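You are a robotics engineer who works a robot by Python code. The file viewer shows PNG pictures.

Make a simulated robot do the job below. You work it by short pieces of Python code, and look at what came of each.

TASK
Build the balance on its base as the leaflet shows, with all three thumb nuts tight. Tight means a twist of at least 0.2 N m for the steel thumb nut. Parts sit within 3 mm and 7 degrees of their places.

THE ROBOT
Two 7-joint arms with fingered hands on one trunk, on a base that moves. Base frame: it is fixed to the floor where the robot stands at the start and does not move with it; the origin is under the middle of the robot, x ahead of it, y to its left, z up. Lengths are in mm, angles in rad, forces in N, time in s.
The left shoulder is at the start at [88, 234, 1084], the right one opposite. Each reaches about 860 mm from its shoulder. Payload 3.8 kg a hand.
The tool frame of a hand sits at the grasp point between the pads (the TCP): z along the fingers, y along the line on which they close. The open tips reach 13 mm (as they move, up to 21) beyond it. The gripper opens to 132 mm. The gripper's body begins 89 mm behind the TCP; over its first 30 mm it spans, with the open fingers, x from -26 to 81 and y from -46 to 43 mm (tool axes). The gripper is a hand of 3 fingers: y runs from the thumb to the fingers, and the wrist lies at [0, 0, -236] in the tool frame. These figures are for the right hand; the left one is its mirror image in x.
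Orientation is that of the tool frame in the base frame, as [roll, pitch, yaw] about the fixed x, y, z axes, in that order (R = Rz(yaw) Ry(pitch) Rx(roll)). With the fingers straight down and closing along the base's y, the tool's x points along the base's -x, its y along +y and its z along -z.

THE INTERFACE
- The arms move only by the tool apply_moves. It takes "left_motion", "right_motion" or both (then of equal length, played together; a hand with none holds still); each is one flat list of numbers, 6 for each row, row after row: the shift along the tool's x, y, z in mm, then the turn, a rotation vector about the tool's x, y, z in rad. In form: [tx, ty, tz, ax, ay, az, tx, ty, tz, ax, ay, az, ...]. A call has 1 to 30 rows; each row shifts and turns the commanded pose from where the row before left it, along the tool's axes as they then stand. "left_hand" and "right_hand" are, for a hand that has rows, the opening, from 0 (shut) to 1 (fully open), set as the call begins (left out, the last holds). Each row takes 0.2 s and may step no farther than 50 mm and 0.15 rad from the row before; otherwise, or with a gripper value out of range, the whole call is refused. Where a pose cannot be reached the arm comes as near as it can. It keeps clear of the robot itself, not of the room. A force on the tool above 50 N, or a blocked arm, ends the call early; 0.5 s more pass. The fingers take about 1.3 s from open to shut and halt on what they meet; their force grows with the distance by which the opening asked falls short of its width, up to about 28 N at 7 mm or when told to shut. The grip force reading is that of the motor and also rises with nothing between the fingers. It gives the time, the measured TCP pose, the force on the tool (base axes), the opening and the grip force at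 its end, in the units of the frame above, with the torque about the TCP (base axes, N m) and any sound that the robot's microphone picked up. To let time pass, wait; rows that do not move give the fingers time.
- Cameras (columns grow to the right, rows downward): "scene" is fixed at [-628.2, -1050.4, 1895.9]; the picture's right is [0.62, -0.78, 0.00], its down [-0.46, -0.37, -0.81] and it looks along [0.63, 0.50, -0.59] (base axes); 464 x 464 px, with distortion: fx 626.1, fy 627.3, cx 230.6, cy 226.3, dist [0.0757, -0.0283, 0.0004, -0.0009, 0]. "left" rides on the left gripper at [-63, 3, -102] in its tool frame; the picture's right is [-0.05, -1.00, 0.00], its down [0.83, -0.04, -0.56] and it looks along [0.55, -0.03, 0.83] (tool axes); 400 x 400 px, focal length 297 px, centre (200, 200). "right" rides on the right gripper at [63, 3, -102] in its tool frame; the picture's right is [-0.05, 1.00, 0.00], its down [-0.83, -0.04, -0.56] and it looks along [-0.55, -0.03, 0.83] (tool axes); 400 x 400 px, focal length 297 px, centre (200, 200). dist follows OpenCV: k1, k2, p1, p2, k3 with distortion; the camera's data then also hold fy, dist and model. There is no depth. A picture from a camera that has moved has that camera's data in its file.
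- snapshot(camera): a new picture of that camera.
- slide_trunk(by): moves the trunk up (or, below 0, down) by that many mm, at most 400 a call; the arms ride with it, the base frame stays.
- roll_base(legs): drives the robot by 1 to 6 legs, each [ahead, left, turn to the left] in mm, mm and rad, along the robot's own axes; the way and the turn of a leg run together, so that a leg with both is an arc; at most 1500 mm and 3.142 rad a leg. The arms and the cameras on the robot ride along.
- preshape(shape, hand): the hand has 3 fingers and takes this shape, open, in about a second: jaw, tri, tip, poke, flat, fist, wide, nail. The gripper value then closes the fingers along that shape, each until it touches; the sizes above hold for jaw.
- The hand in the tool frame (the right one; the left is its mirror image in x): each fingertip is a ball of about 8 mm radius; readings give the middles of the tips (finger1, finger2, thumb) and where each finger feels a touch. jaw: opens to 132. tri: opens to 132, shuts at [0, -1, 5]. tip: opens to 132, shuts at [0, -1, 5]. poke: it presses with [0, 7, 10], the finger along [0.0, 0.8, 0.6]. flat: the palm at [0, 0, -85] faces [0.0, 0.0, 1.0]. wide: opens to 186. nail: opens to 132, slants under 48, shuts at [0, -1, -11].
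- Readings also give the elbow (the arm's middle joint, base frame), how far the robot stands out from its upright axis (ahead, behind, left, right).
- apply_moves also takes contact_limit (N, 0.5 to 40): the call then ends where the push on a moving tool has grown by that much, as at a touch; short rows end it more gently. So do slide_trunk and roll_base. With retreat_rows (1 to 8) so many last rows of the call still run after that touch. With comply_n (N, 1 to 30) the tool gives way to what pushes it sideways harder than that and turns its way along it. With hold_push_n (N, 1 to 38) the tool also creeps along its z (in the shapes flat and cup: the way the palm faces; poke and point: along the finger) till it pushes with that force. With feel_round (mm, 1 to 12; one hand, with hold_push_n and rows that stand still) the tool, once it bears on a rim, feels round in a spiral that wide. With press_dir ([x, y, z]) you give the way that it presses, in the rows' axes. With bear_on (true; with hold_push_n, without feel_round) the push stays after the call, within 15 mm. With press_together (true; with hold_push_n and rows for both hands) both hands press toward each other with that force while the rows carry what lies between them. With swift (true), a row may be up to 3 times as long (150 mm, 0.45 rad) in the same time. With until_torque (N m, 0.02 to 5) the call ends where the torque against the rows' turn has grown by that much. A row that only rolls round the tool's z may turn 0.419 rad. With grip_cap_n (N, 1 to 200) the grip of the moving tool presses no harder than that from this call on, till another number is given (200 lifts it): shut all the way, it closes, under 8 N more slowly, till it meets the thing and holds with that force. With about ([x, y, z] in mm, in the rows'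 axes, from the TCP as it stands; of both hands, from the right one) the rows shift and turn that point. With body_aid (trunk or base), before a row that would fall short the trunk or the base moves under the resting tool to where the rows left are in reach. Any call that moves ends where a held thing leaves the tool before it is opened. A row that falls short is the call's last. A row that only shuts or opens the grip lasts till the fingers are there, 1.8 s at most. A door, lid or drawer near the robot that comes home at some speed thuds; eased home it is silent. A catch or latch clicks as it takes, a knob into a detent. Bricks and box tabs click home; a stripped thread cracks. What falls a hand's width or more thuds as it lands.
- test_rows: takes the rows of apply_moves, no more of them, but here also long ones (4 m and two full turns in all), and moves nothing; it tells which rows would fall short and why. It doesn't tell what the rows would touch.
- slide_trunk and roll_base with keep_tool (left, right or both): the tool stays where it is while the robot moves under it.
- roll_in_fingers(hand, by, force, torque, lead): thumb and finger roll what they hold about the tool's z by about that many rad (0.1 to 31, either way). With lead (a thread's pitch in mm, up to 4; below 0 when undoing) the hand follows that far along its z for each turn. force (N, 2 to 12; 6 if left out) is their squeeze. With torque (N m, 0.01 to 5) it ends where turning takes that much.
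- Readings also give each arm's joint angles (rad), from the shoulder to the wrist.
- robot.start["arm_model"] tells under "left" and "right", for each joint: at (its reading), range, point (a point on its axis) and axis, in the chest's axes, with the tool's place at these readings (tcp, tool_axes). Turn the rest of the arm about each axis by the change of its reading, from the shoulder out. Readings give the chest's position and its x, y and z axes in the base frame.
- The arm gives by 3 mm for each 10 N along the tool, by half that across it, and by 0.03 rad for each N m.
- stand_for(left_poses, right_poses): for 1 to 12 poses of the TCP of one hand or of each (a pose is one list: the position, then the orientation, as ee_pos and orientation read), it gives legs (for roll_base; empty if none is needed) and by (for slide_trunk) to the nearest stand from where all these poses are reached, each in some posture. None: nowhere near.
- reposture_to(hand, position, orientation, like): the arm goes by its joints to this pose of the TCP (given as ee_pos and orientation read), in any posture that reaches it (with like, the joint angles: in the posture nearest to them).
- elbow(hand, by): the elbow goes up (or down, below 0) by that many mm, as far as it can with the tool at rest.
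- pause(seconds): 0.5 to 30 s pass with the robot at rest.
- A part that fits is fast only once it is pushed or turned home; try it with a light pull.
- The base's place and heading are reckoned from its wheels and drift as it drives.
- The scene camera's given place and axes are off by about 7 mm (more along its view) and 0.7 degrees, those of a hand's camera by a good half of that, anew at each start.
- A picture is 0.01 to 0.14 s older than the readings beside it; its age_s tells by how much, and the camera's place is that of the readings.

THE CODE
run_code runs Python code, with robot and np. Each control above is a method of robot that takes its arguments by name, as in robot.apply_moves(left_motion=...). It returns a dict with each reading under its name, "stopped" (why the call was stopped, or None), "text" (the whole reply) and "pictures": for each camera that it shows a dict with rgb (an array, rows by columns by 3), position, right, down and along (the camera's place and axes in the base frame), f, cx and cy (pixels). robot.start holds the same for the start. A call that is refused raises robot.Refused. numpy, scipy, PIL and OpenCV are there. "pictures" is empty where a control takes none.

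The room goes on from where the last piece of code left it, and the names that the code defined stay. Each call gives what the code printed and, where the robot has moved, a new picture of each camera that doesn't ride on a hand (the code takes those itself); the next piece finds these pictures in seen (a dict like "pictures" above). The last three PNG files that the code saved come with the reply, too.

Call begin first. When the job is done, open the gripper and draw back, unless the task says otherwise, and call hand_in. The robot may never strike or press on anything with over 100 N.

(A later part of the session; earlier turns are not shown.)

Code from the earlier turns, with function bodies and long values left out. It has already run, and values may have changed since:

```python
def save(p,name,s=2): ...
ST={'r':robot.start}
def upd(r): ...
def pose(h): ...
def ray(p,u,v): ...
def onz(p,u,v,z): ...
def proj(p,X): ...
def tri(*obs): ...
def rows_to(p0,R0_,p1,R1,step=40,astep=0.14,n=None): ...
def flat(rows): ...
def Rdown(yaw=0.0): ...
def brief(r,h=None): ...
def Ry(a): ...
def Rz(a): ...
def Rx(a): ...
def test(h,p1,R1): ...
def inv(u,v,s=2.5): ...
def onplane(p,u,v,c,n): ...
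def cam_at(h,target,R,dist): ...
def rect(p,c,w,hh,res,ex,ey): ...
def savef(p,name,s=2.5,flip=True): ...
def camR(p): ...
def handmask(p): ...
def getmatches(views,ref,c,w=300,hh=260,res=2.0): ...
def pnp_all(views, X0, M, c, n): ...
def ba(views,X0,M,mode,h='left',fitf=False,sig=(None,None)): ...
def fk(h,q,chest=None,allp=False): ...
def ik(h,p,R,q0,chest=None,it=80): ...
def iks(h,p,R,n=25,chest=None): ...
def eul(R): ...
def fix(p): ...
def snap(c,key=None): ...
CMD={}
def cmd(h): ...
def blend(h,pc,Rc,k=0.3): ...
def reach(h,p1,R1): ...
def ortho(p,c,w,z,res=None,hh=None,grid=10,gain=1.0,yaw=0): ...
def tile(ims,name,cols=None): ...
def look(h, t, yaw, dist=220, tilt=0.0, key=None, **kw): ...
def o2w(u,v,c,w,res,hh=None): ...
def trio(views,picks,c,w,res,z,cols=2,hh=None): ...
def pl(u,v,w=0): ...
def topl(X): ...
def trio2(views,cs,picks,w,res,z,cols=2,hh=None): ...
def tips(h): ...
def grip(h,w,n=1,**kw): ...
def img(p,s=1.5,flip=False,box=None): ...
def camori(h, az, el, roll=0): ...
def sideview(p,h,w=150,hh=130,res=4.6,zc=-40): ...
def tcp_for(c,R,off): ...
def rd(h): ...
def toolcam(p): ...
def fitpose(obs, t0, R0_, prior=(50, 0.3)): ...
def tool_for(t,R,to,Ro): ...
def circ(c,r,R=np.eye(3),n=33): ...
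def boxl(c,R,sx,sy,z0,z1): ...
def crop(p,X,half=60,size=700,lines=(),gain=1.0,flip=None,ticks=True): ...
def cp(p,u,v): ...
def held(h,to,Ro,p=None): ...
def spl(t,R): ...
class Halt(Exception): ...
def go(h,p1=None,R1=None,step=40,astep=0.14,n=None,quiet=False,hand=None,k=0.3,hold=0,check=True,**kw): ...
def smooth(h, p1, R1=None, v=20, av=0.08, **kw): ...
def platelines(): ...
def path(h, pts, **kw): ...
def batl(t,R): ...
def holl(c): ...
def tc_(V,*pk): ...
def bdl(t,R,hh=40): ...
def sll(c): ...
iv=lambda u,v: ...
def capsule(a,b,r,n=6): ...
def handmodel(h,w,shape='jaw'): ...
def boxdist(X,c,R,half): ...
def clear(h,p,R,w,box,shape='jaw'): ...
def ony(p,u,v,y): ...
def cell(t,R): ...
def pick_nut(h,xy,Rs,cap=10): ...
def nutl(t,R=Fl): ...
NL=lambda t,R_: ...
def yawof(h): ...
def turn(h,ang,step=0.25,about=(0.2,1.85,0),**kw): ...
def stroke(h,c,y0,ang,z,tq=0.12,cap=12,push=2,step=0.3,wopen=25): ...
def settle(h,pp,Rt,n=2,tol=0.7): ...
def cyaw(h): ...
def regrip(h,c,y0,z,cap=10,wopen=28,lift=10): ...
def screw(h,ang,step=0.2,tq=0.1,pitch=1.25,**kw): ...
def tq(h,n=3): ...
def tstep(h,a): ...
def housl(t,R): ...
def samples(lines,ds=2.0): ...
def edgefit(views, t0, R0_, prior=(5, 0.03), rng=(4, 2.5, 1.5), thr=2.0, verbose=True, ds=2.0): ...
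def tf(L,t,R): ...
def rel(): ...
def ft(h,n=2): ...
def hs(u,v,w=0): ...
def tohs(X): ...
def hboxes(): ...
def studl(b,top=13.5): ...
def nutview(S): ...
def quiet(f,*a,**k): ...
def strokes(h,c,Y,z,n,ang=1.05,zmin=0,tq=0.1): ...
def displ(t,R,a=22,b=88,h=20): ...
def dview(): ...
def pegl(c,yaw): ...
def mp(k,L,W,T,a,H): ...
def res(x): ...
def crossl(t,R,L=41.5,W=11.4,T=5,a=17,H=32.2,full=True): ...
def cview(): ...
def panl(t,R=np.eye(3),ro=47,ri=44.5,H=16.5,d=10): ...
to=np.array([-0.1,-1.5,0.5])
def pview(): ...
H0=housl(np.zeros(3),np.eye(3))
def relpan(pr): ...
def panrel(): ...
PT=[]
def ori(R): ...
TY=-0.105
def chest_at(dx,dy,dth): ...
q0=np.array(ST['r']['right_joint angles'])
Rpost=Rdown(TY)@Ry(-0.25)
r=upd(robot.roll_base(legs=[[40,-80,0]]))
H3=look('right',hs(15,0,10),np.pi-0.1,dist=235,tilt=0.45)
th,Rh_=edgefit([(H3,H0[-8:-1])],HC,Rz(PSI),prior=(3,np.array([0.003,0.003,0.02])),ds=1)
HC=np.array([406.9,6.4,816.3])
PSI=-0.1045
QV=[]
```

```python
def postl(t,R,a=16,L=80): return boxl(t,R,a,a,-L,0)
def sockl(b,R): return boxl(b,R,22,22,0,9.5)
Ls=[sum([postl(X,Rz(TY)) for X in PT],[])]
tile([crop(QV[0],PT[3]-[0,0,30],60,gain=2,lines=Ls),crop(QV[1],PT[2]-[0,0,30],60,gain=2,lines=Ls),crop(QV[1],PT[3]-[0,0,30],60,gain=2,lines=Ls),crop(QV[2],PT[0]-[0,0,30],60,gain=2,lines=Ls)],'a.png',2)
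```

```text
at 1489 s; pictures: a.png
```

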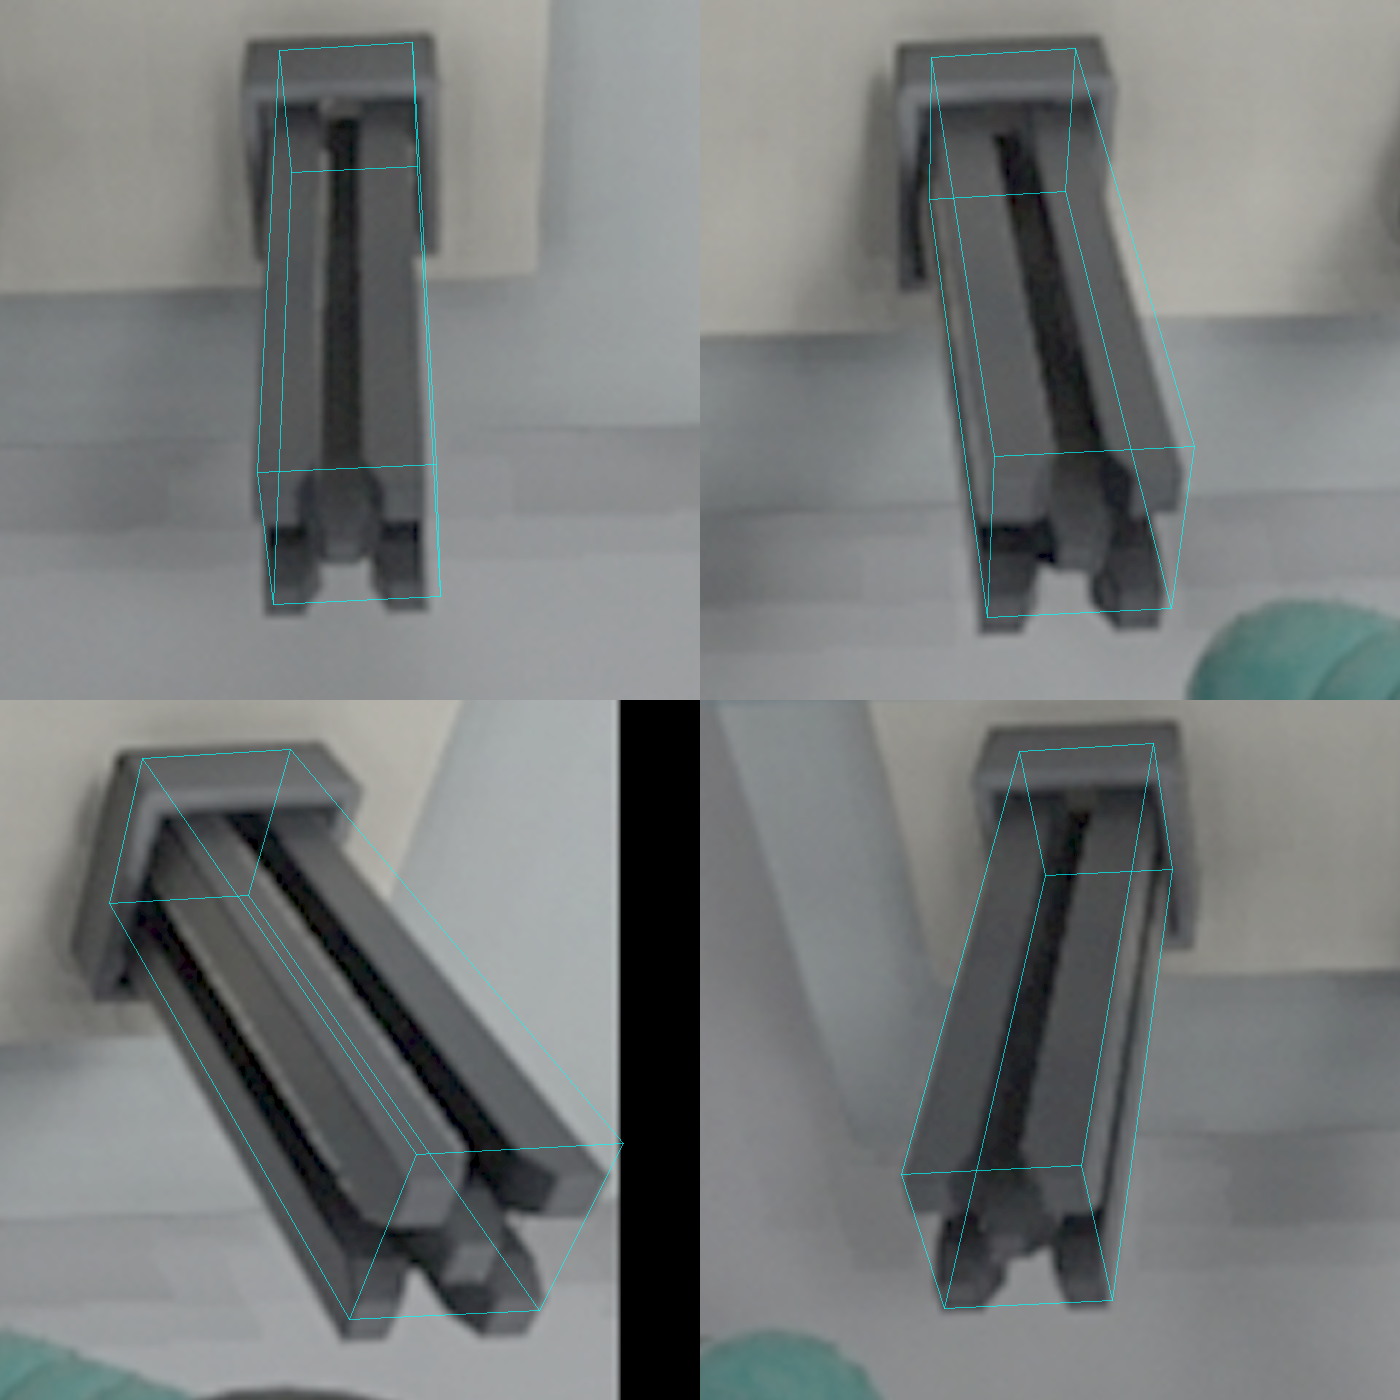

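```python
from scipy.spatial import ConvexHull
def post_sil(p,t,R,a=16,L=80,z0=-66,z1=-1,ends=(0,)):
    h=a/2; C=np.array([[sx*h,sy*h,z] for z in (0,-L) for sx,sy in [(1,1),(1,-1),(-1,-1),(-1,1)]],float)
    uv=proj(p,C@R.T+t); hv=list(ConvexHull(uv).vertices); out=[]
    for i,j in zip(hv,hv[1:]+hv[:1]):
        A,B=C[i],C[j]
        if abs(i-j)==4: out.append(np.array([[A[0],A[1],z0],[A[0],A[1],z1]]))
        elif A[2]==B[2] and A[2] in ends:
            d=(B-A)/a; out+= [np.array([A+d*0.7,A+d*3.3]),np.array([B-d*0.7,B-d*3.3])]*4
    return out
PT2=[]
for i,vs in [(0,[2,1]),(1,[2,1]),(2,[0,1,2]),(3,[0,1])]:
    t=PT[i]+[1.3,-0.8,0]; R=Rz(TY)
    t,R=edgefit([(QV[k],post_sil(QV[k],t,R)) for k in vs],t,R,prior=(np.array([3,3,1.0]),np.array([0.004,0.004,0.02])),ds=1,rng=(3,2,1.5))
    PT2.append(t)
Ls=[sum([postl(X,Rz(TY)) for X in PT2],[])]
tile([crop(QV[0],PT[3]-[0,0,30],60,gain=2,lines=Ls),crop(QV[1],PT[2]-[0,0,30],60,gain=2,lines=Ls),crop(QV[1],PT[3]-[0,0,30],60,gain=2,lines=Ls),crop(QV[2],PT[0]-[0,0,30],60,gain=2,lines=Ls)],'a.png',2)
```

```text
edgefit [ 713.623 -492.118  834.896] [-0.001 -0.001 -0.03 ] n 265 med 0.26
edgefit [ 720.169 -430.951  836.198] [ 0.001  0.001 -0.008] n 299 med 0.22
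edgefit [ 726.783 -371.443  836.858] [-0.002  0.     0.003] n 431 med 0.47
edgefit [ 734.34  -312.288  836.887] [ 0.002 -0.002  0.001] n 318 med 0.26
at 1489 s; pictures: a.png
```

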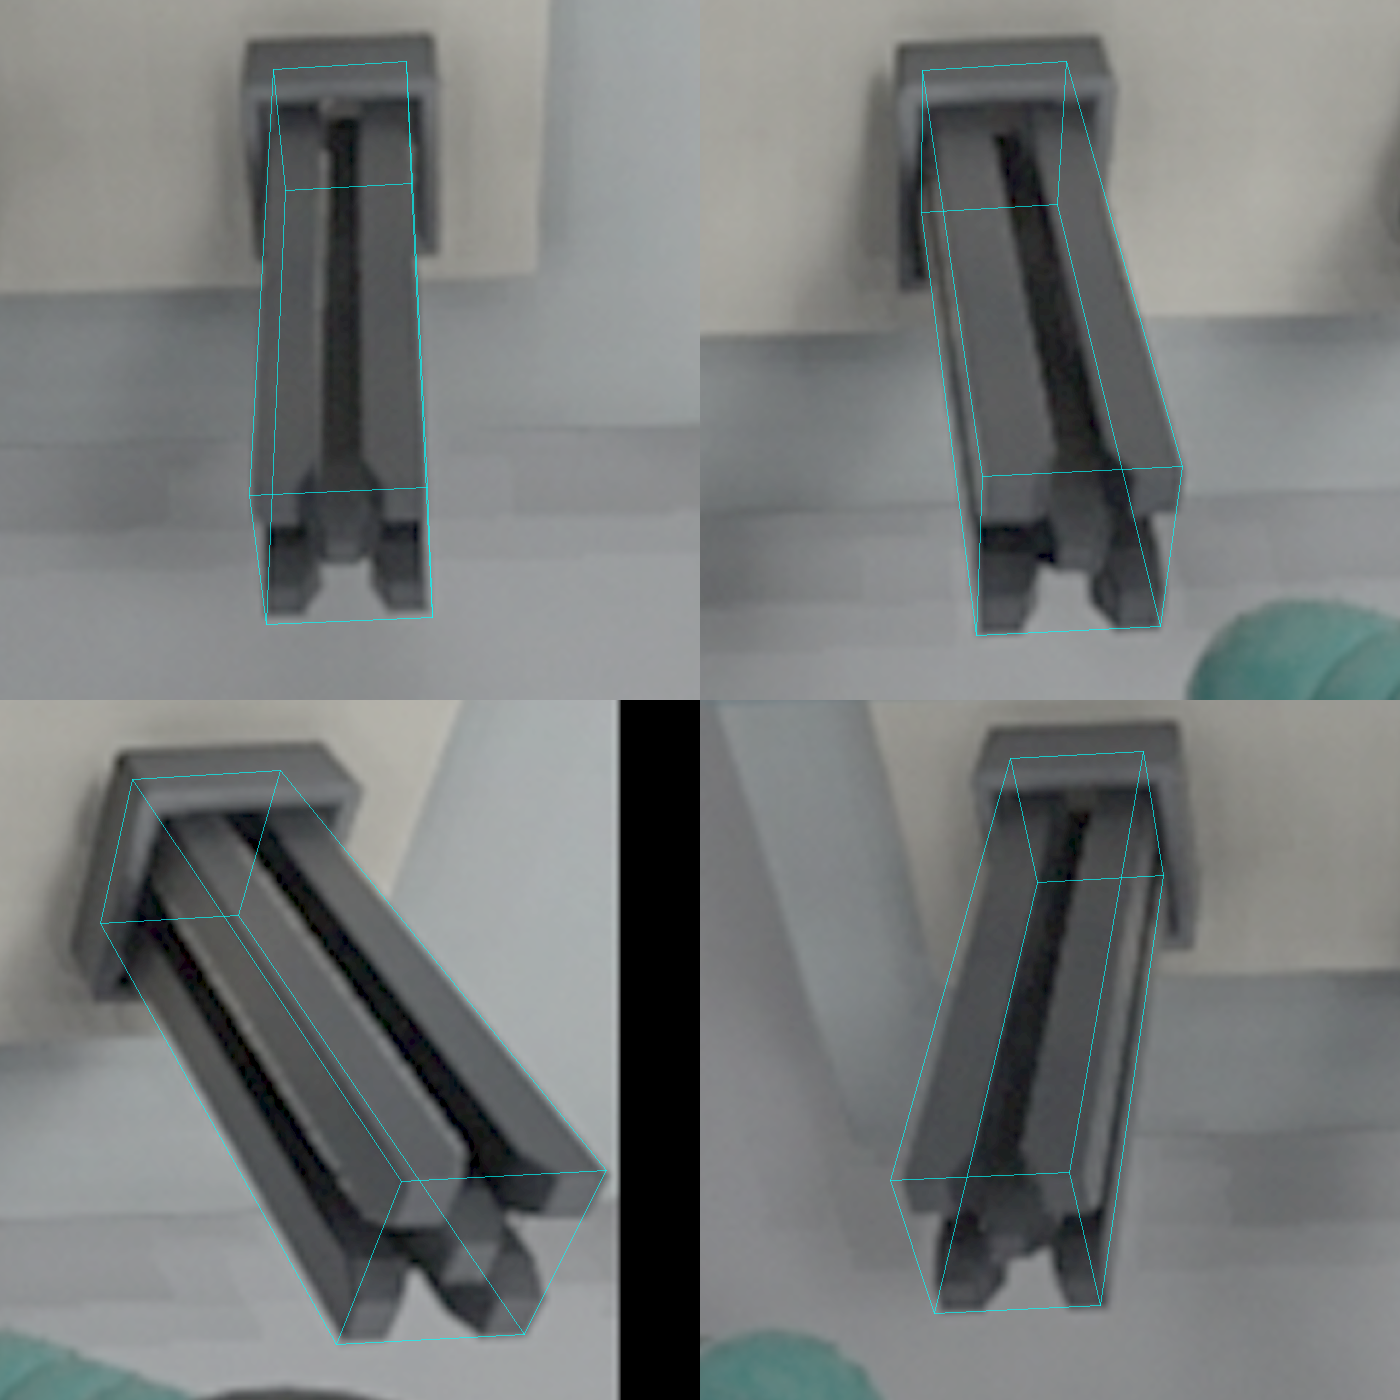

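```python
TY=-0.11; Rpost=Rdown(TY)@Ry(-0.25)
PT2=[np.array(x) for x in [(714,-491.8,836),(720.4,-431,836),(726.9,-371.4,836),(733.6,-312.2,836)]]
GP=np.array([0,-0.4,4.6])
def post_hover(i):
    pp=tcp_for(PT2[i]-[0,0,11],Rpost,GP)
    smooth('right',pp+[0,0,50],Rpost,v=20,av=0.12,right_hand=29/132)
    settle('right',pp+[0,0,26],Rpost)
    pr=snap('right')
    t,R=edgefit([(pr,post_sil(pr,PT2[i],Rz(TY)))],PT2[i],Rz(TY),prior=(np.array([2,2,0.5]),np.array([0.003,0.003,0.02])),ds=1,rng=(4,2,1.5))
    t0,R0h=pr['tcpf']; e=t-[0,0,11]-(t0+R0h@GP); print('grip point - hand',e)
    return pr,t,R,e
pr,t,R,e=post_hover(3)
tile([crop(pr,[200,200],200,gain=1.8),crop(pr,t-[0,0,30],80,gain=2,lines=[postl(t,R)])],'a.png')
```

```text
right pos [731.4, -311.5, 879.7] ori [-3.137, 0.249, 3.036] F [0.4, 0.0, -0.3] T [-0.02, 0.04, 0.03] w 29.4 gf 0.0
settled [-0.313  0.977 -0.257]
edgefit [ 734.478 -311.6    836.008] [ 0.002  0.    -0.011] n 164 med 0.12
grip point - hand [  1.176   0.195 -26.016]
at 1493 s; pictures: scene, a.png
```

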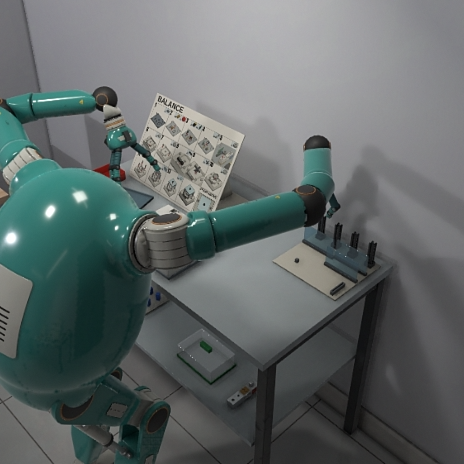

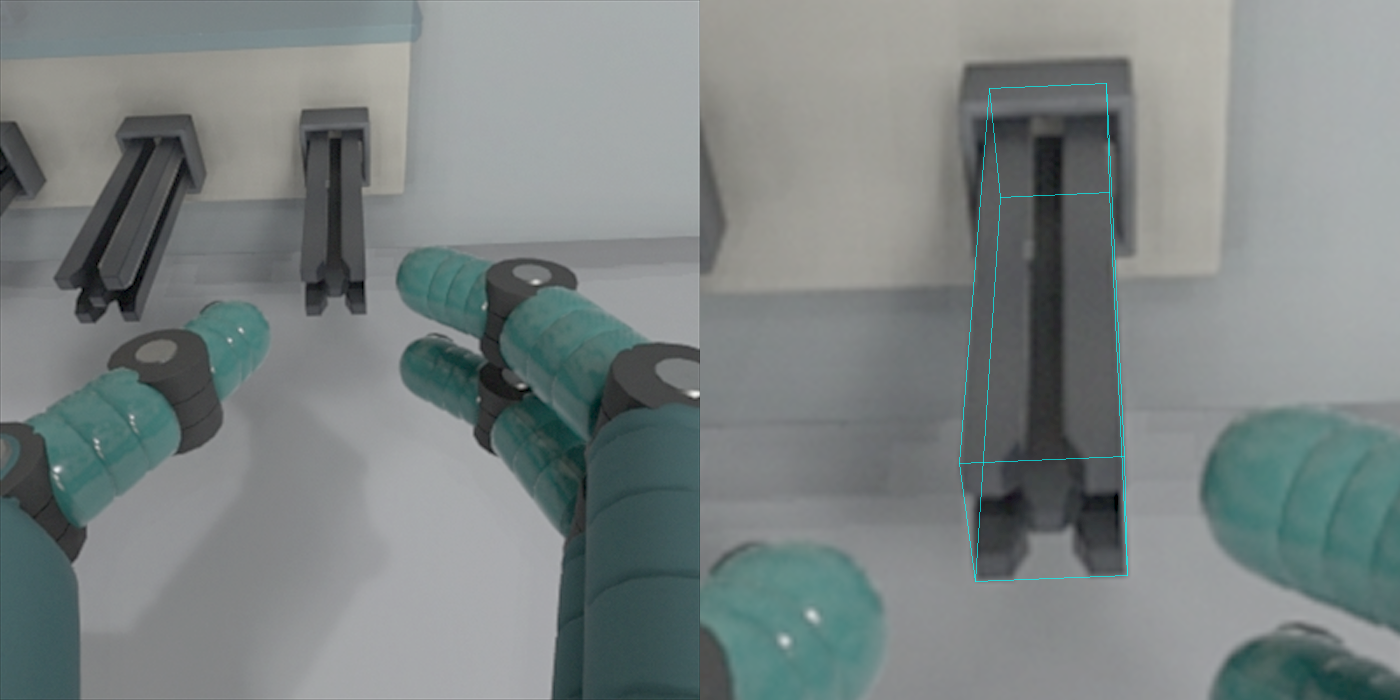

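```python
def post_grip(e):
    r=go('right',cmd('right')[0]+[e[0]*0.7,e[1]*0.7,-26],step=3,contact_limit=2.5,k=0,quiet=True)
    if r.get('stopped'): raise Halt('touch on the way down')
    grip('right',0,n=4,grip_cap_n=5); rd('right')
    grip('right',0,n=3,grip_cap_n=12); rd('right')
    r=go('right',cmd('right')[0]+[0,0,16],step=2,contact_limit=3,k=0,quiet=True); rd('right')
    if r.get('stopped'): raise Halt('stuck')
def post_inhand(views=None):
    pr=snap('right'); t0,R0h=pr['tcpf']; Rn=R0h@Rpost.T@Rz(TY); t=t0+R0h@GP+Rn@[0,0,11]
    t,R=edgefit([(pr,post_sil(pr,t,Rn,z0=-79,ends=(0,-80)))],t,Rn,prior=(np.array([1.5,1.5,1.5]),0.05),ds=1,rng=(5,2.5,1.5))
    return pr,t,R,R0h.T@(t-t0),R0h.T@R
post_grip(e)
pr,t,R,to,Ro=post_inhand(); print(to)
tile([crop(pr,[200,200],200,gain=1.8),crop(pr,t-[0,0,30],90,gain=2,lines=[postl(t,R)])],'a.png')
```

```text
tips [[11.9, 11.9, 5.0], [-11.5, 13.2, 5.2], [-0.1, -14.5, 3.5]] touch [[6.0, 7.9, 7.8], [-9.6, 6.6, 5.6], [0.1, -7.5, 3.8]] w 11.2 gf 4.0 F [0.0, -0.9, 0.1] T [0.04, 0.0, 0.02] pos [733.4, -312.6, 830.7]
tips [[11.8, 11.1, 4.7], [-11.5, 13.2, 5.2], [-0.5, -14.5, 4.1]] touch [[6.6, 9.1, 5.7], [-11.3, 6.6, 4.7], [0.4, -8.2, 4.3]] w 10.5 gf 8.5 F [0.4, 0.6, -0.6] T [0.03, 0.02, 0.04] pos [733.2, -312.4, 830.6]
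right pos [733.2, -311.8, 830.8] ori [3.136, 0.248, 3.034] F [-1.2, 1.0, 0.6] T [0.08, 0.04, 0.07] w 10.0 gf 12.0
STOPPED: stopped in row 3 (right hand): the force on the tool changed by as much as was asked; the commanded pose now lies on the row's line, as far along as the tool got
tips [[12.6, 9.9, 5.3], [-11.5, 13.2, 5.2], [-0.5, -14.5, 4.1]] touch [[7.3, 8.4, 7.3], [-10.3, 7.8, 5.4], [-0.3, -8.3, 4.5]] w 10.0 gf 12.0 F [-1.2, 1.0, 0.6] T [0.08, 0.04, 0.07] pos [733.2, -311.8, 830.8]
  > stopped in row 3 (right hand): the force on the tool changed by as much as was asked; the commanded pose now lies on the row's line, as far along as the tool got
Traceback (most recent call last):
  File "code191", line 12, in <module>
    post_grip(e)
    ~~~~~~~~~^^^
  File "code191", line 7, in post_grip
    if r.get('stopped'): raise Halt('stuck')
                         ^^^^^^^^^^^^^^^^^^^
Halt: stuck
at 1499 s; pictures: scene
```

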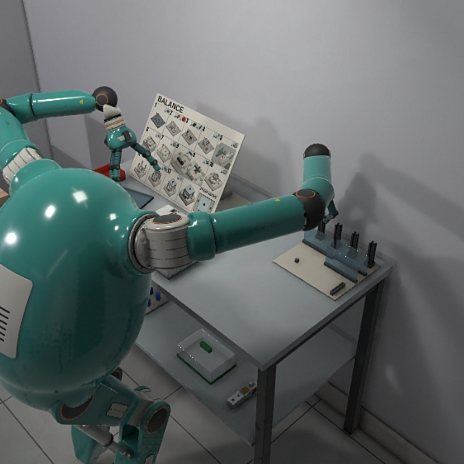

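```python
p1=snap('right')
grip('right',26,n=2); rd('right')
p2=snap('right')
t,R=edgefit([(p2,post_sil(p2,PT2[3],Rz(TY)))],PT2[3]+[1,0,0],Rz(TY),prior=(np.array([2,2,0.5]),np.array([0.003,0.003,0.02])),ds=1,rng=(4,2,1.5))
t0,R0h=p2['tcpf']; e=t-[0,0,11]-(t0+R0h@GP); print('grip point - hand',e)
tile([crop(p1,[190,170],110,gain=2),crop(p2,[190,170],110,gain=2,lines=[postl(t,R),[circ(t0+R0h@x,8,camR(p2)) for x in ST['r']['right_fingertips']]])],'a.png')
```

```text
tips [[11.7, 21.3, 5.0], [-11.6, 21.2, 5.6], [-0.7, -22.6, 3.6]] touch None w 25.7 gf 0.1 F [-0.1, -0.4, 0.2] T [0.03, 0.01, 0.02] pos [733.2, -311.8, 830.9]
edgefit [ 733.994 -311.036  836.15 ] [-0.001  0.     0.015] n 49 med 0.21
grip point - hand [-1.105  0.199 -1.411]
at 1500 s; pictures: scene, a.png
```

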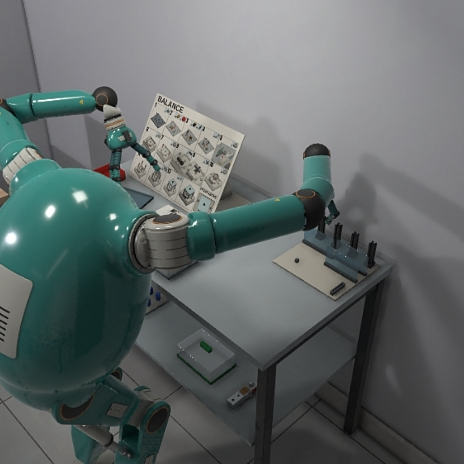

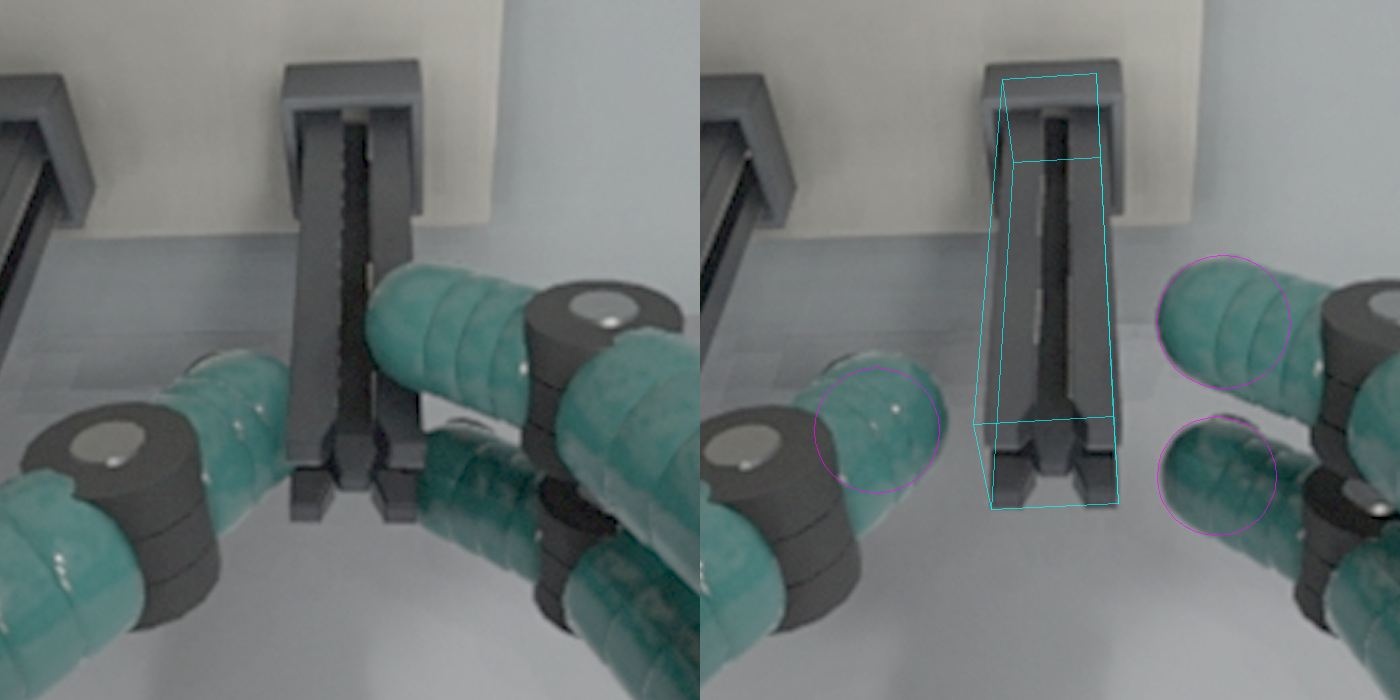

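```python
go('right',cmd('right')[0]+[0,0,30],step=5,quiet=True)
smooth('right',cmd('right')[0]+[-30,0,30],right_hand=1.0)
GV2=[]
for p_ in ([650,-340,885],[640,-450,885]):
    smooth('right',p_,Rpost,v=20); GV2.append(snap('right'))
smooth('right',[620,-470,900],Rdown(0.8)@Ry(-0.1),av=0.12); GV2.append(snap('right'))
smooth('right',[640,-490,890],Rdown(1.45),av=0.12); GV2.append(snap('right'))
tile([crop(v,[200,200],200,gain=1.3) for v in GV2],'a.png',2)
```

```text
right pos [703.1, -311.9, 890.0] ori [3.136, 0.249, 3.034] F [-0.4, 0.7, -0.6] T [0.03, 0.03, 0.02] w 131.7 gf 0.0
right pos [650.0, -339.0, 884.6] ori [3.138, 0.255, 3.025] F [-0.6, 0.4, -0.5] T [-0.01, 0.0, 0.0] w 131.7 gf 0.1
right pos [639.8, -450.2, 885.4] ori [-3.141, 0.248, 3.025] F [-0.8, -0.1, -0.4] T [-0.03, 0.0, 0.0] w 131.7 gf 0.0
right pos [620.8, -469.7, 900.0] ori [-3.137, 0.102, -2.342] F [-0.5, -0.3, 0.5] T [0.0, -0.04, 0.01] w 131.7 gf 0.1
right pos [640.1, -490.4, 890.3] ori [-3.14, -0.001, -1.687] F [-0.2, -0.8, 0.3] T [-0.02, -0.02, -0.02] w 131.7 gf 0.2
at 1512 s; pictures: scene, a.png
```

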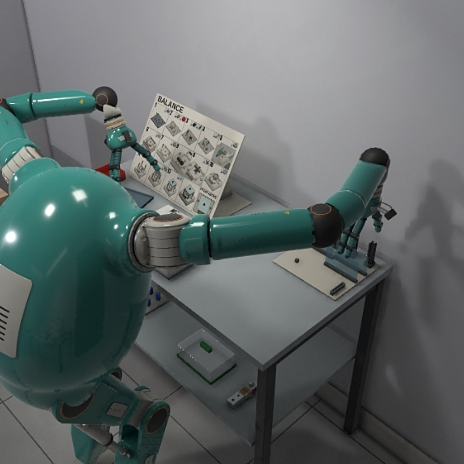

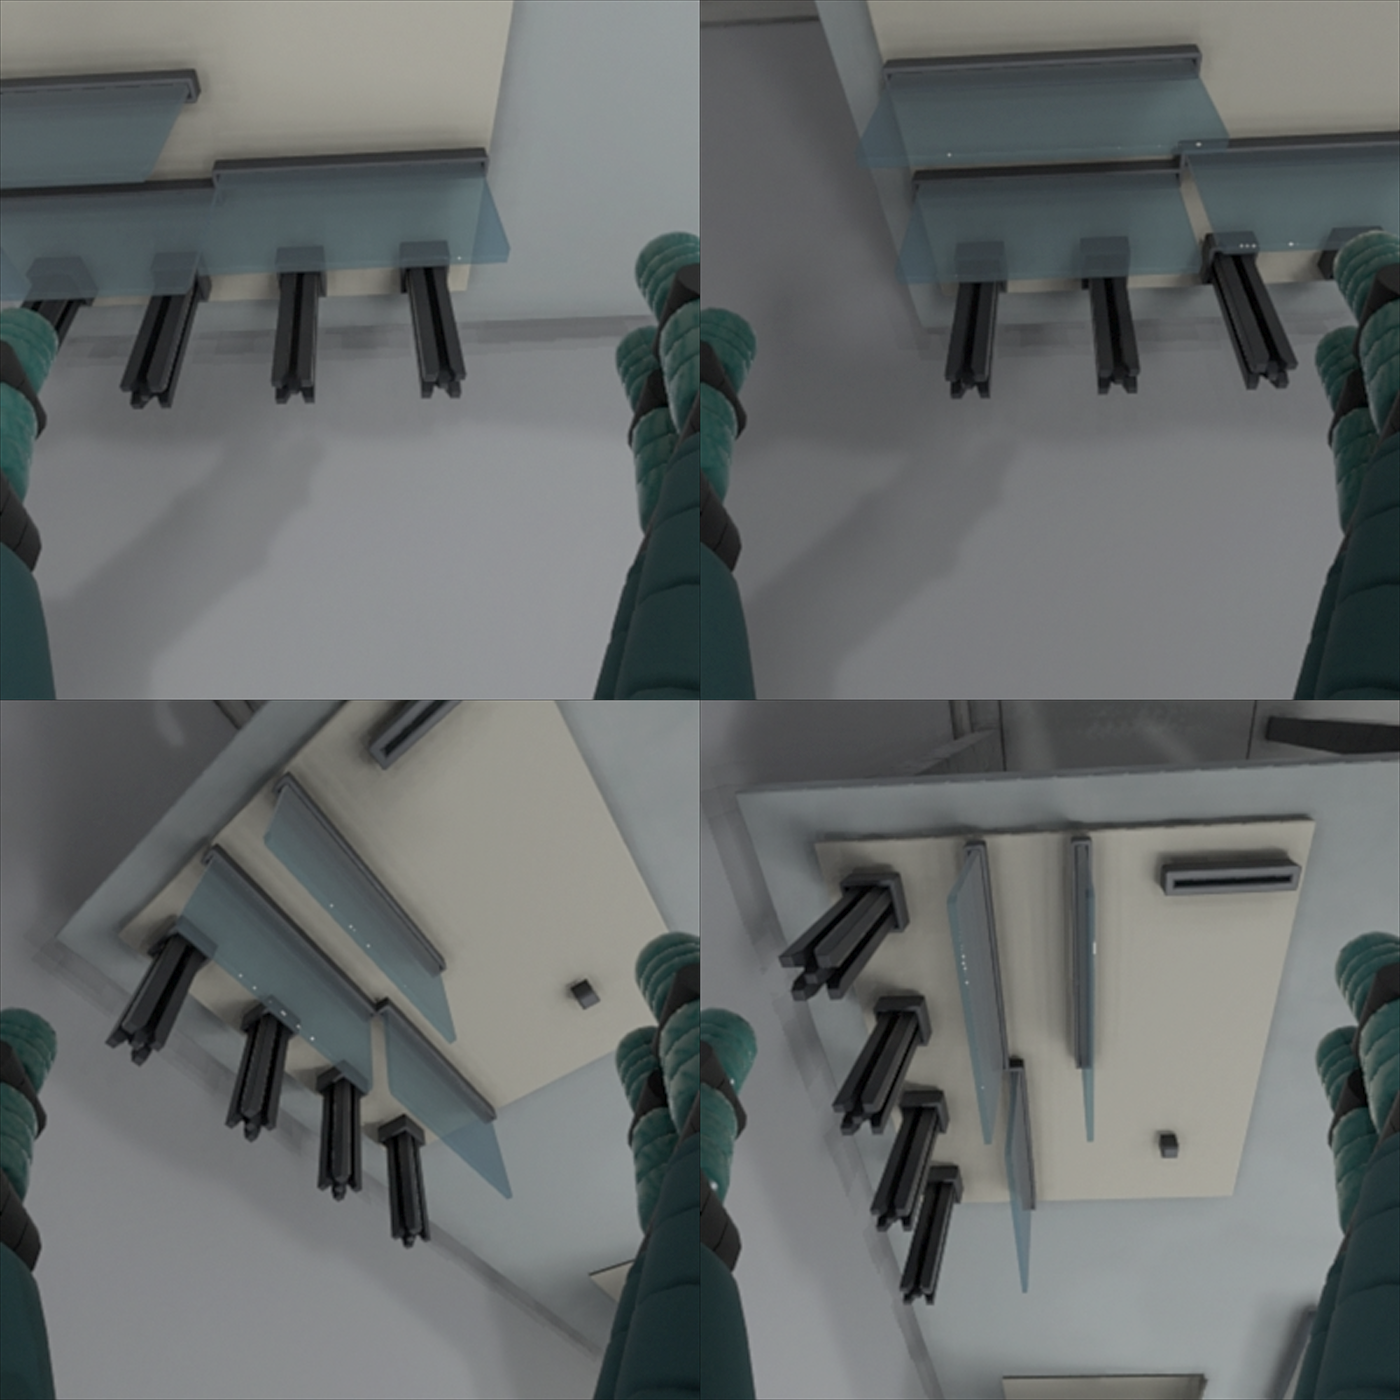

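```python
for n,pk in [('A+',[(146,180),(1229,148),(455,1042),(1090,1141)]),('A-',[(858,166),(265,845),(1090,895)]),('C+',[(370,1090),(989,1143)]),('C-',[(896,282),(178,920),(953,905)]),('B+',[(508,261),(511,1197),(1024,1292)]),('B-',[(1215,255),(390,1090),(1008,1157)])]:
    print(n,tc_(GV2,*pk))
tile([crop(GV2[3],[222,180],110,gain=1.5),crop(GV2[3],[185,250],110,gain=1.5),crop(GV2[0],[270,120],45,gain=1.5),crop(GV2[2],[270,255],45,gain=1.5)],'a.png',2)
```

```text
A+ (array([ 634.965, -393.561,  823.295]), [1.2, 0.4, 1.0, 0.3])
A- (array([ 622.111, -499.263,  823.591]), [0.6, 1.0, 0.5])
C+ (array([ 677.94 , -400.141,  823.626]), [0.6, 0.6])
C- (array([ 664.577, -504.87 ,  824.065]), [0.2, 1.7, 1.5])
B+ (array([ 684.963, -286.687,  823.642]), [0.9, 1.5, 0.6])
B- (array([ 669.679, -395.865,  827.574]), [0.7, 1.2, 1.8])
at 1512 s; pictures: a.png
```

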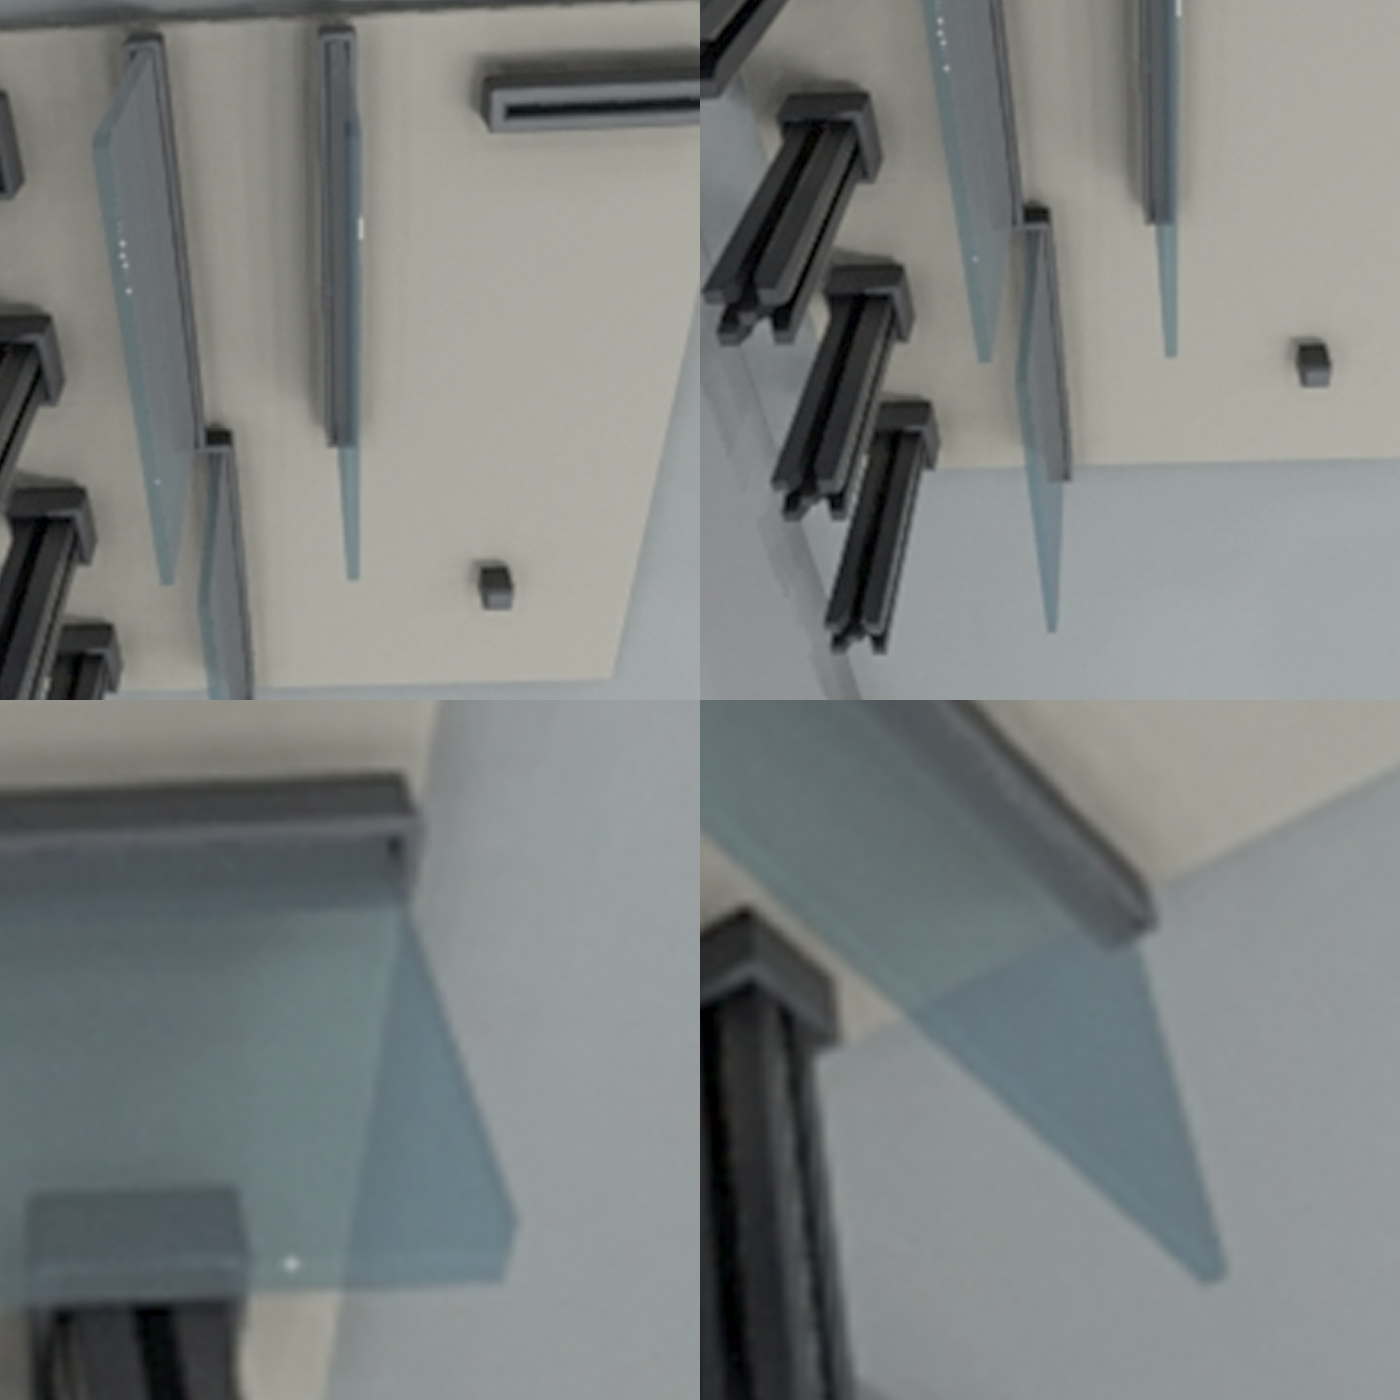

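```python
PANE={'A':np.array([628.5,-446.4,824]),'C':np.array([671.3,-452.5,824]),'B':np.array([678.3,-340.0,824])}; TY=-0.118
Rpost=Rdown(np.pi+TY)@Ry(0.88); print(Rpost[:,2],Rpost[:,0])
GD=14
for i in range(4):
    pp=tcp_for(PT2[i]-[0,0,GD],Rpost,GP)
    print(i,[clear('right',pp,Rpost,27,(c-[0,0,34],Rz(TY),np.array([1.5,55,34])))[0] for c in PANE.values()],[clear('right',pp,Rpost,27,(c-[0,0,40],Rz(TY),np.array([8,8,40])))[0] for c in PT2])
def chest_at(dx,dy,dth):
    r=ST['r']; c=np.array(r['chest position']); A=np.array(r['chest axes']).T; b=np.array([42,-52,0.])
    return b+[dx,dy,0]+Rz(dth)@(c-b),Rz(dth)@A
q0=np.array(ST['r']['right_joint angles']); print(q0)
Rpl=Rz(PSI-TY)@Rpost
for st in [(-100,0,0),(-130,0,0),(-130,-40,0),(-150,-60,0)]:
    ch=chest_at(*st); out=[]
    for p_,R_ in [(PT2[0]-[0,0,10],Rpost),(PT2[0]+[0,0,80],Rpost),(PT2[3]-[0,0,10],Rpost),(hs(-43,-58,68),Rpl),(hs(-43,-58,110),Rpl),(hs(-43,58,68),Rpl),(hs(73,58,68),Rpl),(hs(73,58,120),Rpl)]:
        q,e,m,el=ik('right',p_,R_,[1.7,1.2,-1.2,1.5,-1.5,1.0,-0.5],ch); out.append('e%.0f m%.2f q4 %.2f'%(e,m,q[3]))
    print(st,out)
```

```text
[ 0.765 -0.091 -0.637] [ 0.633 -0.075  0.771]
0 [36.9, 17.6, 39.9] [4.1, 9.7, 57.2, 113.4]
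1 [31.7, 5.1, 20.4] [4.1, 4.1, 9.0, 56.0]
2 [31.3, 4.8, 16.5] [57.9, 3.0, 4.1, 8.9]
3 [50.4, 32.6, 8.0] [114.0, 56.3, 2.7, 4.1]
[ 1.754  1.333 -1.204  1.141 -1.485  1.597  0.335]
(-100, 0, 0) ['e0 m0.75 q4 1.16', 'e0 m0.89 q4 1.23', 'e0 m0.49 q4 1.24', 'e0 m0.20 q4 2.31', 'e0 m0.18 q4 2.33', 'e0 m0.45 q4 1.89', 'e0 m0.57 q4 1.67', 'e0 m0.54 q4 1.69']
(-130, 0, 0) ['e0 m0.91 q4 0.95', 'e0 m0.99 q4 1.03', 'e0 m0.60 q4 1.03', 'e0 m0.26 q4 2.25', 'e0 m0.24 q4 2.27', 'e0 m0.48 q4 1.83', 'e0 m0.61 q4 1.58', 'e0 m0.58 q4 1.60']
(-130, -40, 0) ['e0 m0.76 q4 1.04', 'e0 m0.87 q4 1.12', 'e0 m0.59 q4 1.03', 'e0 m0.39 q4 2.13', 'e0 m0.37 q4 2.15', 'e0 m0.48 q4 1.67', 'e0 m0.58 q4 1.42', 'e0 m0.58 q4 1.44']
(-150, -60, 0) ['e0 m0.81 q4 0.92', 'e0 m0.90 q4 1.01', 'e0 m0.69 q4 0.84', 'e0 m0.48 q4 2.02', 'e0 m0.45 q4 2.04', 'e0 m0.44 q4 1.54', 'e0 m0.51 q4 1.25', 'e0 m0.56 q4 1.28']
at 1512 s; pictures: none, as the robot has not moved
```

```python
smooth('right',[600,-400,940],Rdown(2.2),av=0.12,v=25)
r=upd(robot.roll_base(legs=[[-130,-40,0]])); CMD.clear(); print(r.get('stopped'),r['chest position'],r['left_ee_pos'],r['right_ee_pos'])
smooth('left',[400,230,930],camori('left',-np.pi/2+PSI,0.45))
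smooth('right',hs(15,0,130),Rdown(np.pi-0.1),av=0.12,v=30)
H3=look('right',hs(15,0,10),np.pi-0.1,dist=235,tilt=0.45)
th,Rh_=edgefit([(H3,H0[-8:-1])],HC,Rz(PSI),prior=(3,np.array([0.003,0.003,0.02])),ds=1)
H4=look('right',hs(15,0,10),np.pi-0.1,dist=235,tilt=0.85)
th2,Rh_=edgefit([(H4,H0[-8:-1])],HC,Rz(PSI),prior=(3,np.array([0.003,0.003,0.02])),ds=1)
crop(H4,[200,200],200,size=800,lines=[tf(H0[-8:-1],th2,Rh_)]).save('a.png')
```

```text
right pos [599.8, -400.3, 939.8] ori [3.14, 0.001, -0.94] F [0.0, -0.4, 0.1] T [0.0, 0.0, 0.0] w 131.7 gf 0.0
None [-50.9, -92.0, 1082.2] [308.9, 116.3, 930.4] [468.8, -439.6, 939.7]
left pos [400.2, 229.6, 930.2] ori [3.14, -0.532, -1.675] F [-0.5, 0.1, 0.2] T [0.05, -0.02, 0.02] w 131.2 gf 0.0
right pos [422.4, 2.5, 945.9] ori [3.134, 0.001, -0.1] F [0.3, -0.9, 0.5] T [0.0, 0.01, 0.0] w 131.7 gf 0.1
edgefit [405.414   4.669 817.215] [-0.001  0.001 -0.002] n 814 med 0.33
edgefit [404.764   4.911 817.347] [-0.     0.002  0.   ] n 815 med 0.32
at 1526 s; pictures: scene, a.png
```

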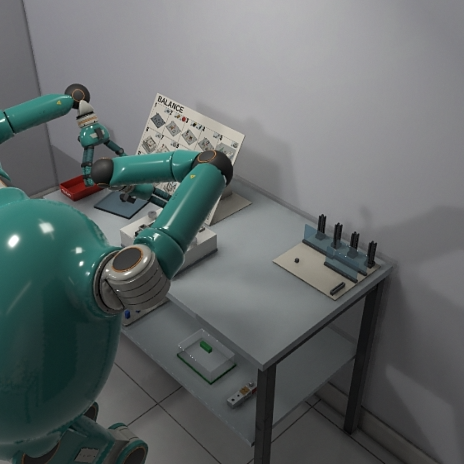

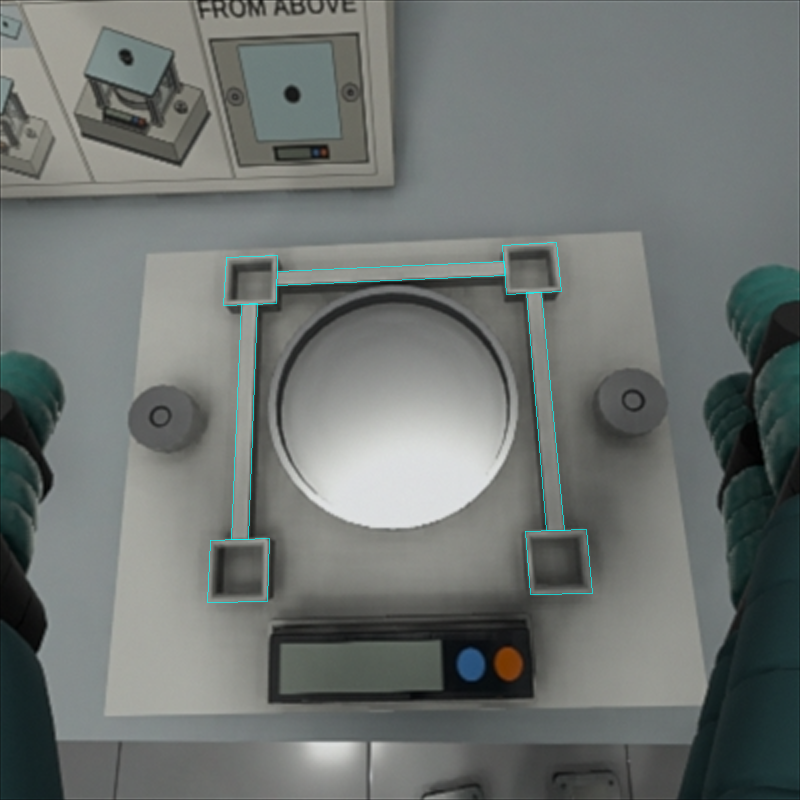

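```python
HC=np.array([405.1,4.8,816.3]); PSI=-0.1055
DR_=np.array([-1.8,-1.6,0]); PT2=[x+DR_ for x in PT2]; PANE={k:v+DR_ for k,v in PANE.items()}
def post_meas(i):
    pr=snap('right')
    t,R=edgefit([(pr,post_sil(pr,PT2[i],Rz(TY)))],PT2[i],Rz(TY),prior=(np.array([2,2,0.5]),np.array([0.003,0.003,0.02])),ds=1,rng=(4,2,1.5))
    t0,R0h=pr['tcpf']; e=t-[0,0,GD]-(t0+R0h@GP); print('grip point - hand',e)
    return pr,t,R,e
def post_hover(i):
    pp=tcp_for(PT2[i]-[0,0,GD],Rpost,GP)
    smooth('right',pp+[0,0,70],Rpost,v=25,av=0.12,right_hand=29/132)
    smooth('right',pp+[0,0,42],Rpost,v=12)
    settle('right',pp+[0,0,36],Rpost)
    return post_meas(i)
smooth('right',[560,-300,930],Rpost,v=30,av=0.12)
pr,t,R,e=post_hover(0)
tile([crop(pr,[200,200],200,gain=1.8),crop(pr,t-[0,0,30],70,gain=2,lines=[postl(t,R)])],'a.png')
```

```text
right pos [558.4, -300.6, 929.5] ori [3.141, -0.876, -0.115] F [-0.7, 0.0, -0.7] T [0.0, 0.02, -0.01] w 131.7 gf 0.1
right pos [709.2, -492.2, 894.7] ori [3.142, -0.882, -0.116] F [-0.3, 0.0, -1.2] T [0.0, 0.01, 0.0] w 29.9 gf 0.0
right pos [707.9, -495.0, 866.4] ori [-3.141, -0.885, -0.115] F [-0.4, -0.5, 0.1] T [-0.01, 0.01, -0.01] w 29.9 gf 0.0
settled [ 0.068 -2.12   1.269]
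edgefit [ 712.497 -492.707  835.958] [ 0.003  0.001 -0.002] n 153 med 0.15
grip point - hand [ -0.209   2.174 -36.888]
at 1537 s; pictures: scene, a.png
```

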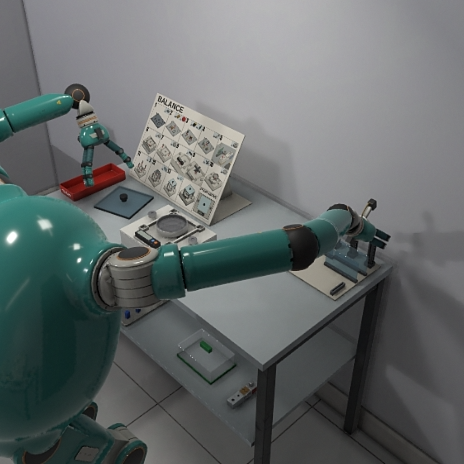

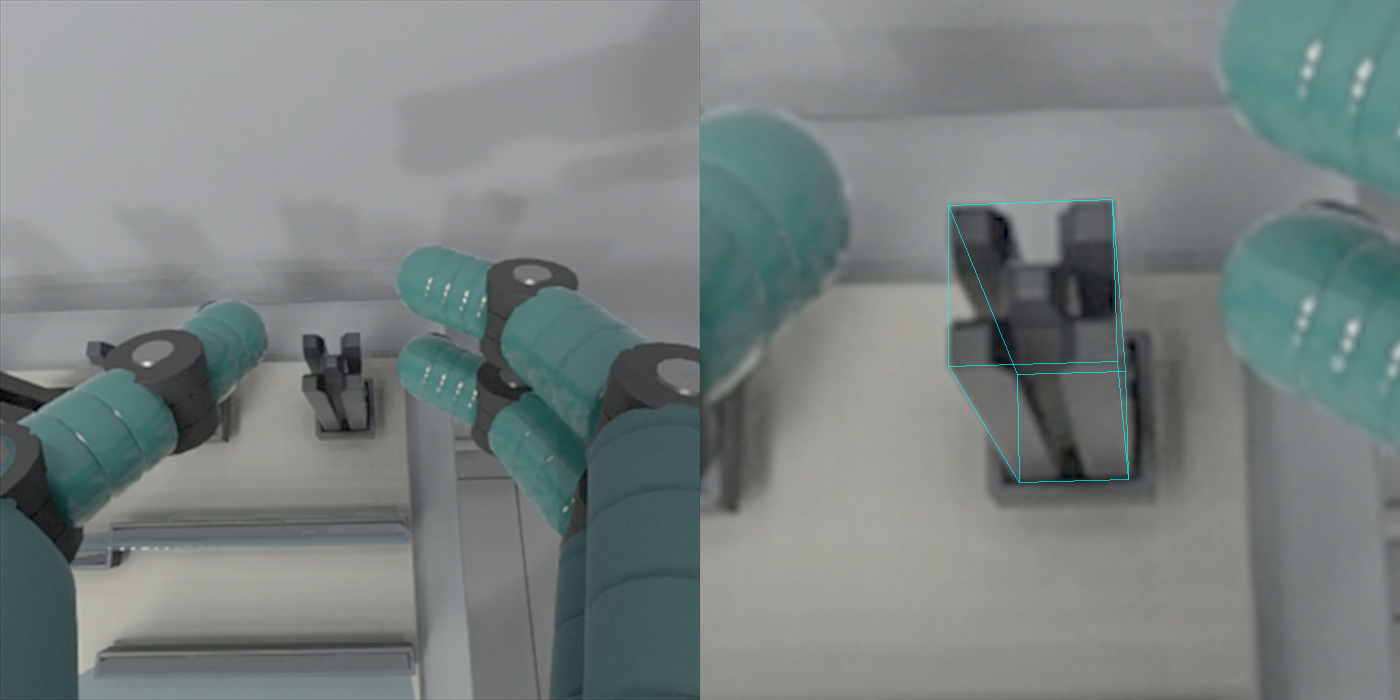

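```python
def post_down(i,e):
    go('right',cmd('right')[0]+[e[0],e[1],-6],step=3,k=0,quiet=True,hold=1)
    pr,t,R,e=post_meas(i); assert np.abs(e[:2]).max()<3
    r=go('right',cmd('right')[0]+[e[0]*0.6,e[1]*0.6,e[2]],step=3,contact_limit=2.5,k=0,quiet=True)
    if r.get('stopped'): raise Halt('touch on the way down')
    return post_meas(i)
pr,t,R,e=post_down(0,e)
tile([crop(pr,[200,200],200,gain=1.8),crop(pr,t-[0,0,30],70,gain=2,lines=[postl(t,R)])],'a.png')
```

```text
edgefit [ 711.471 -492.015  836.514] [-0.     0.002  0.008] n 171 med 0.14
grip point - hand [ -0.434  -0.579 -29.031]
edgefit [ 712.226 -492.614  837.105] [0.    0.002 0.007] n 171 med 0.15
grip point - hand [ 0.964 -0.653  0.004]
at 1540 s; pictures: scene, a.png
```

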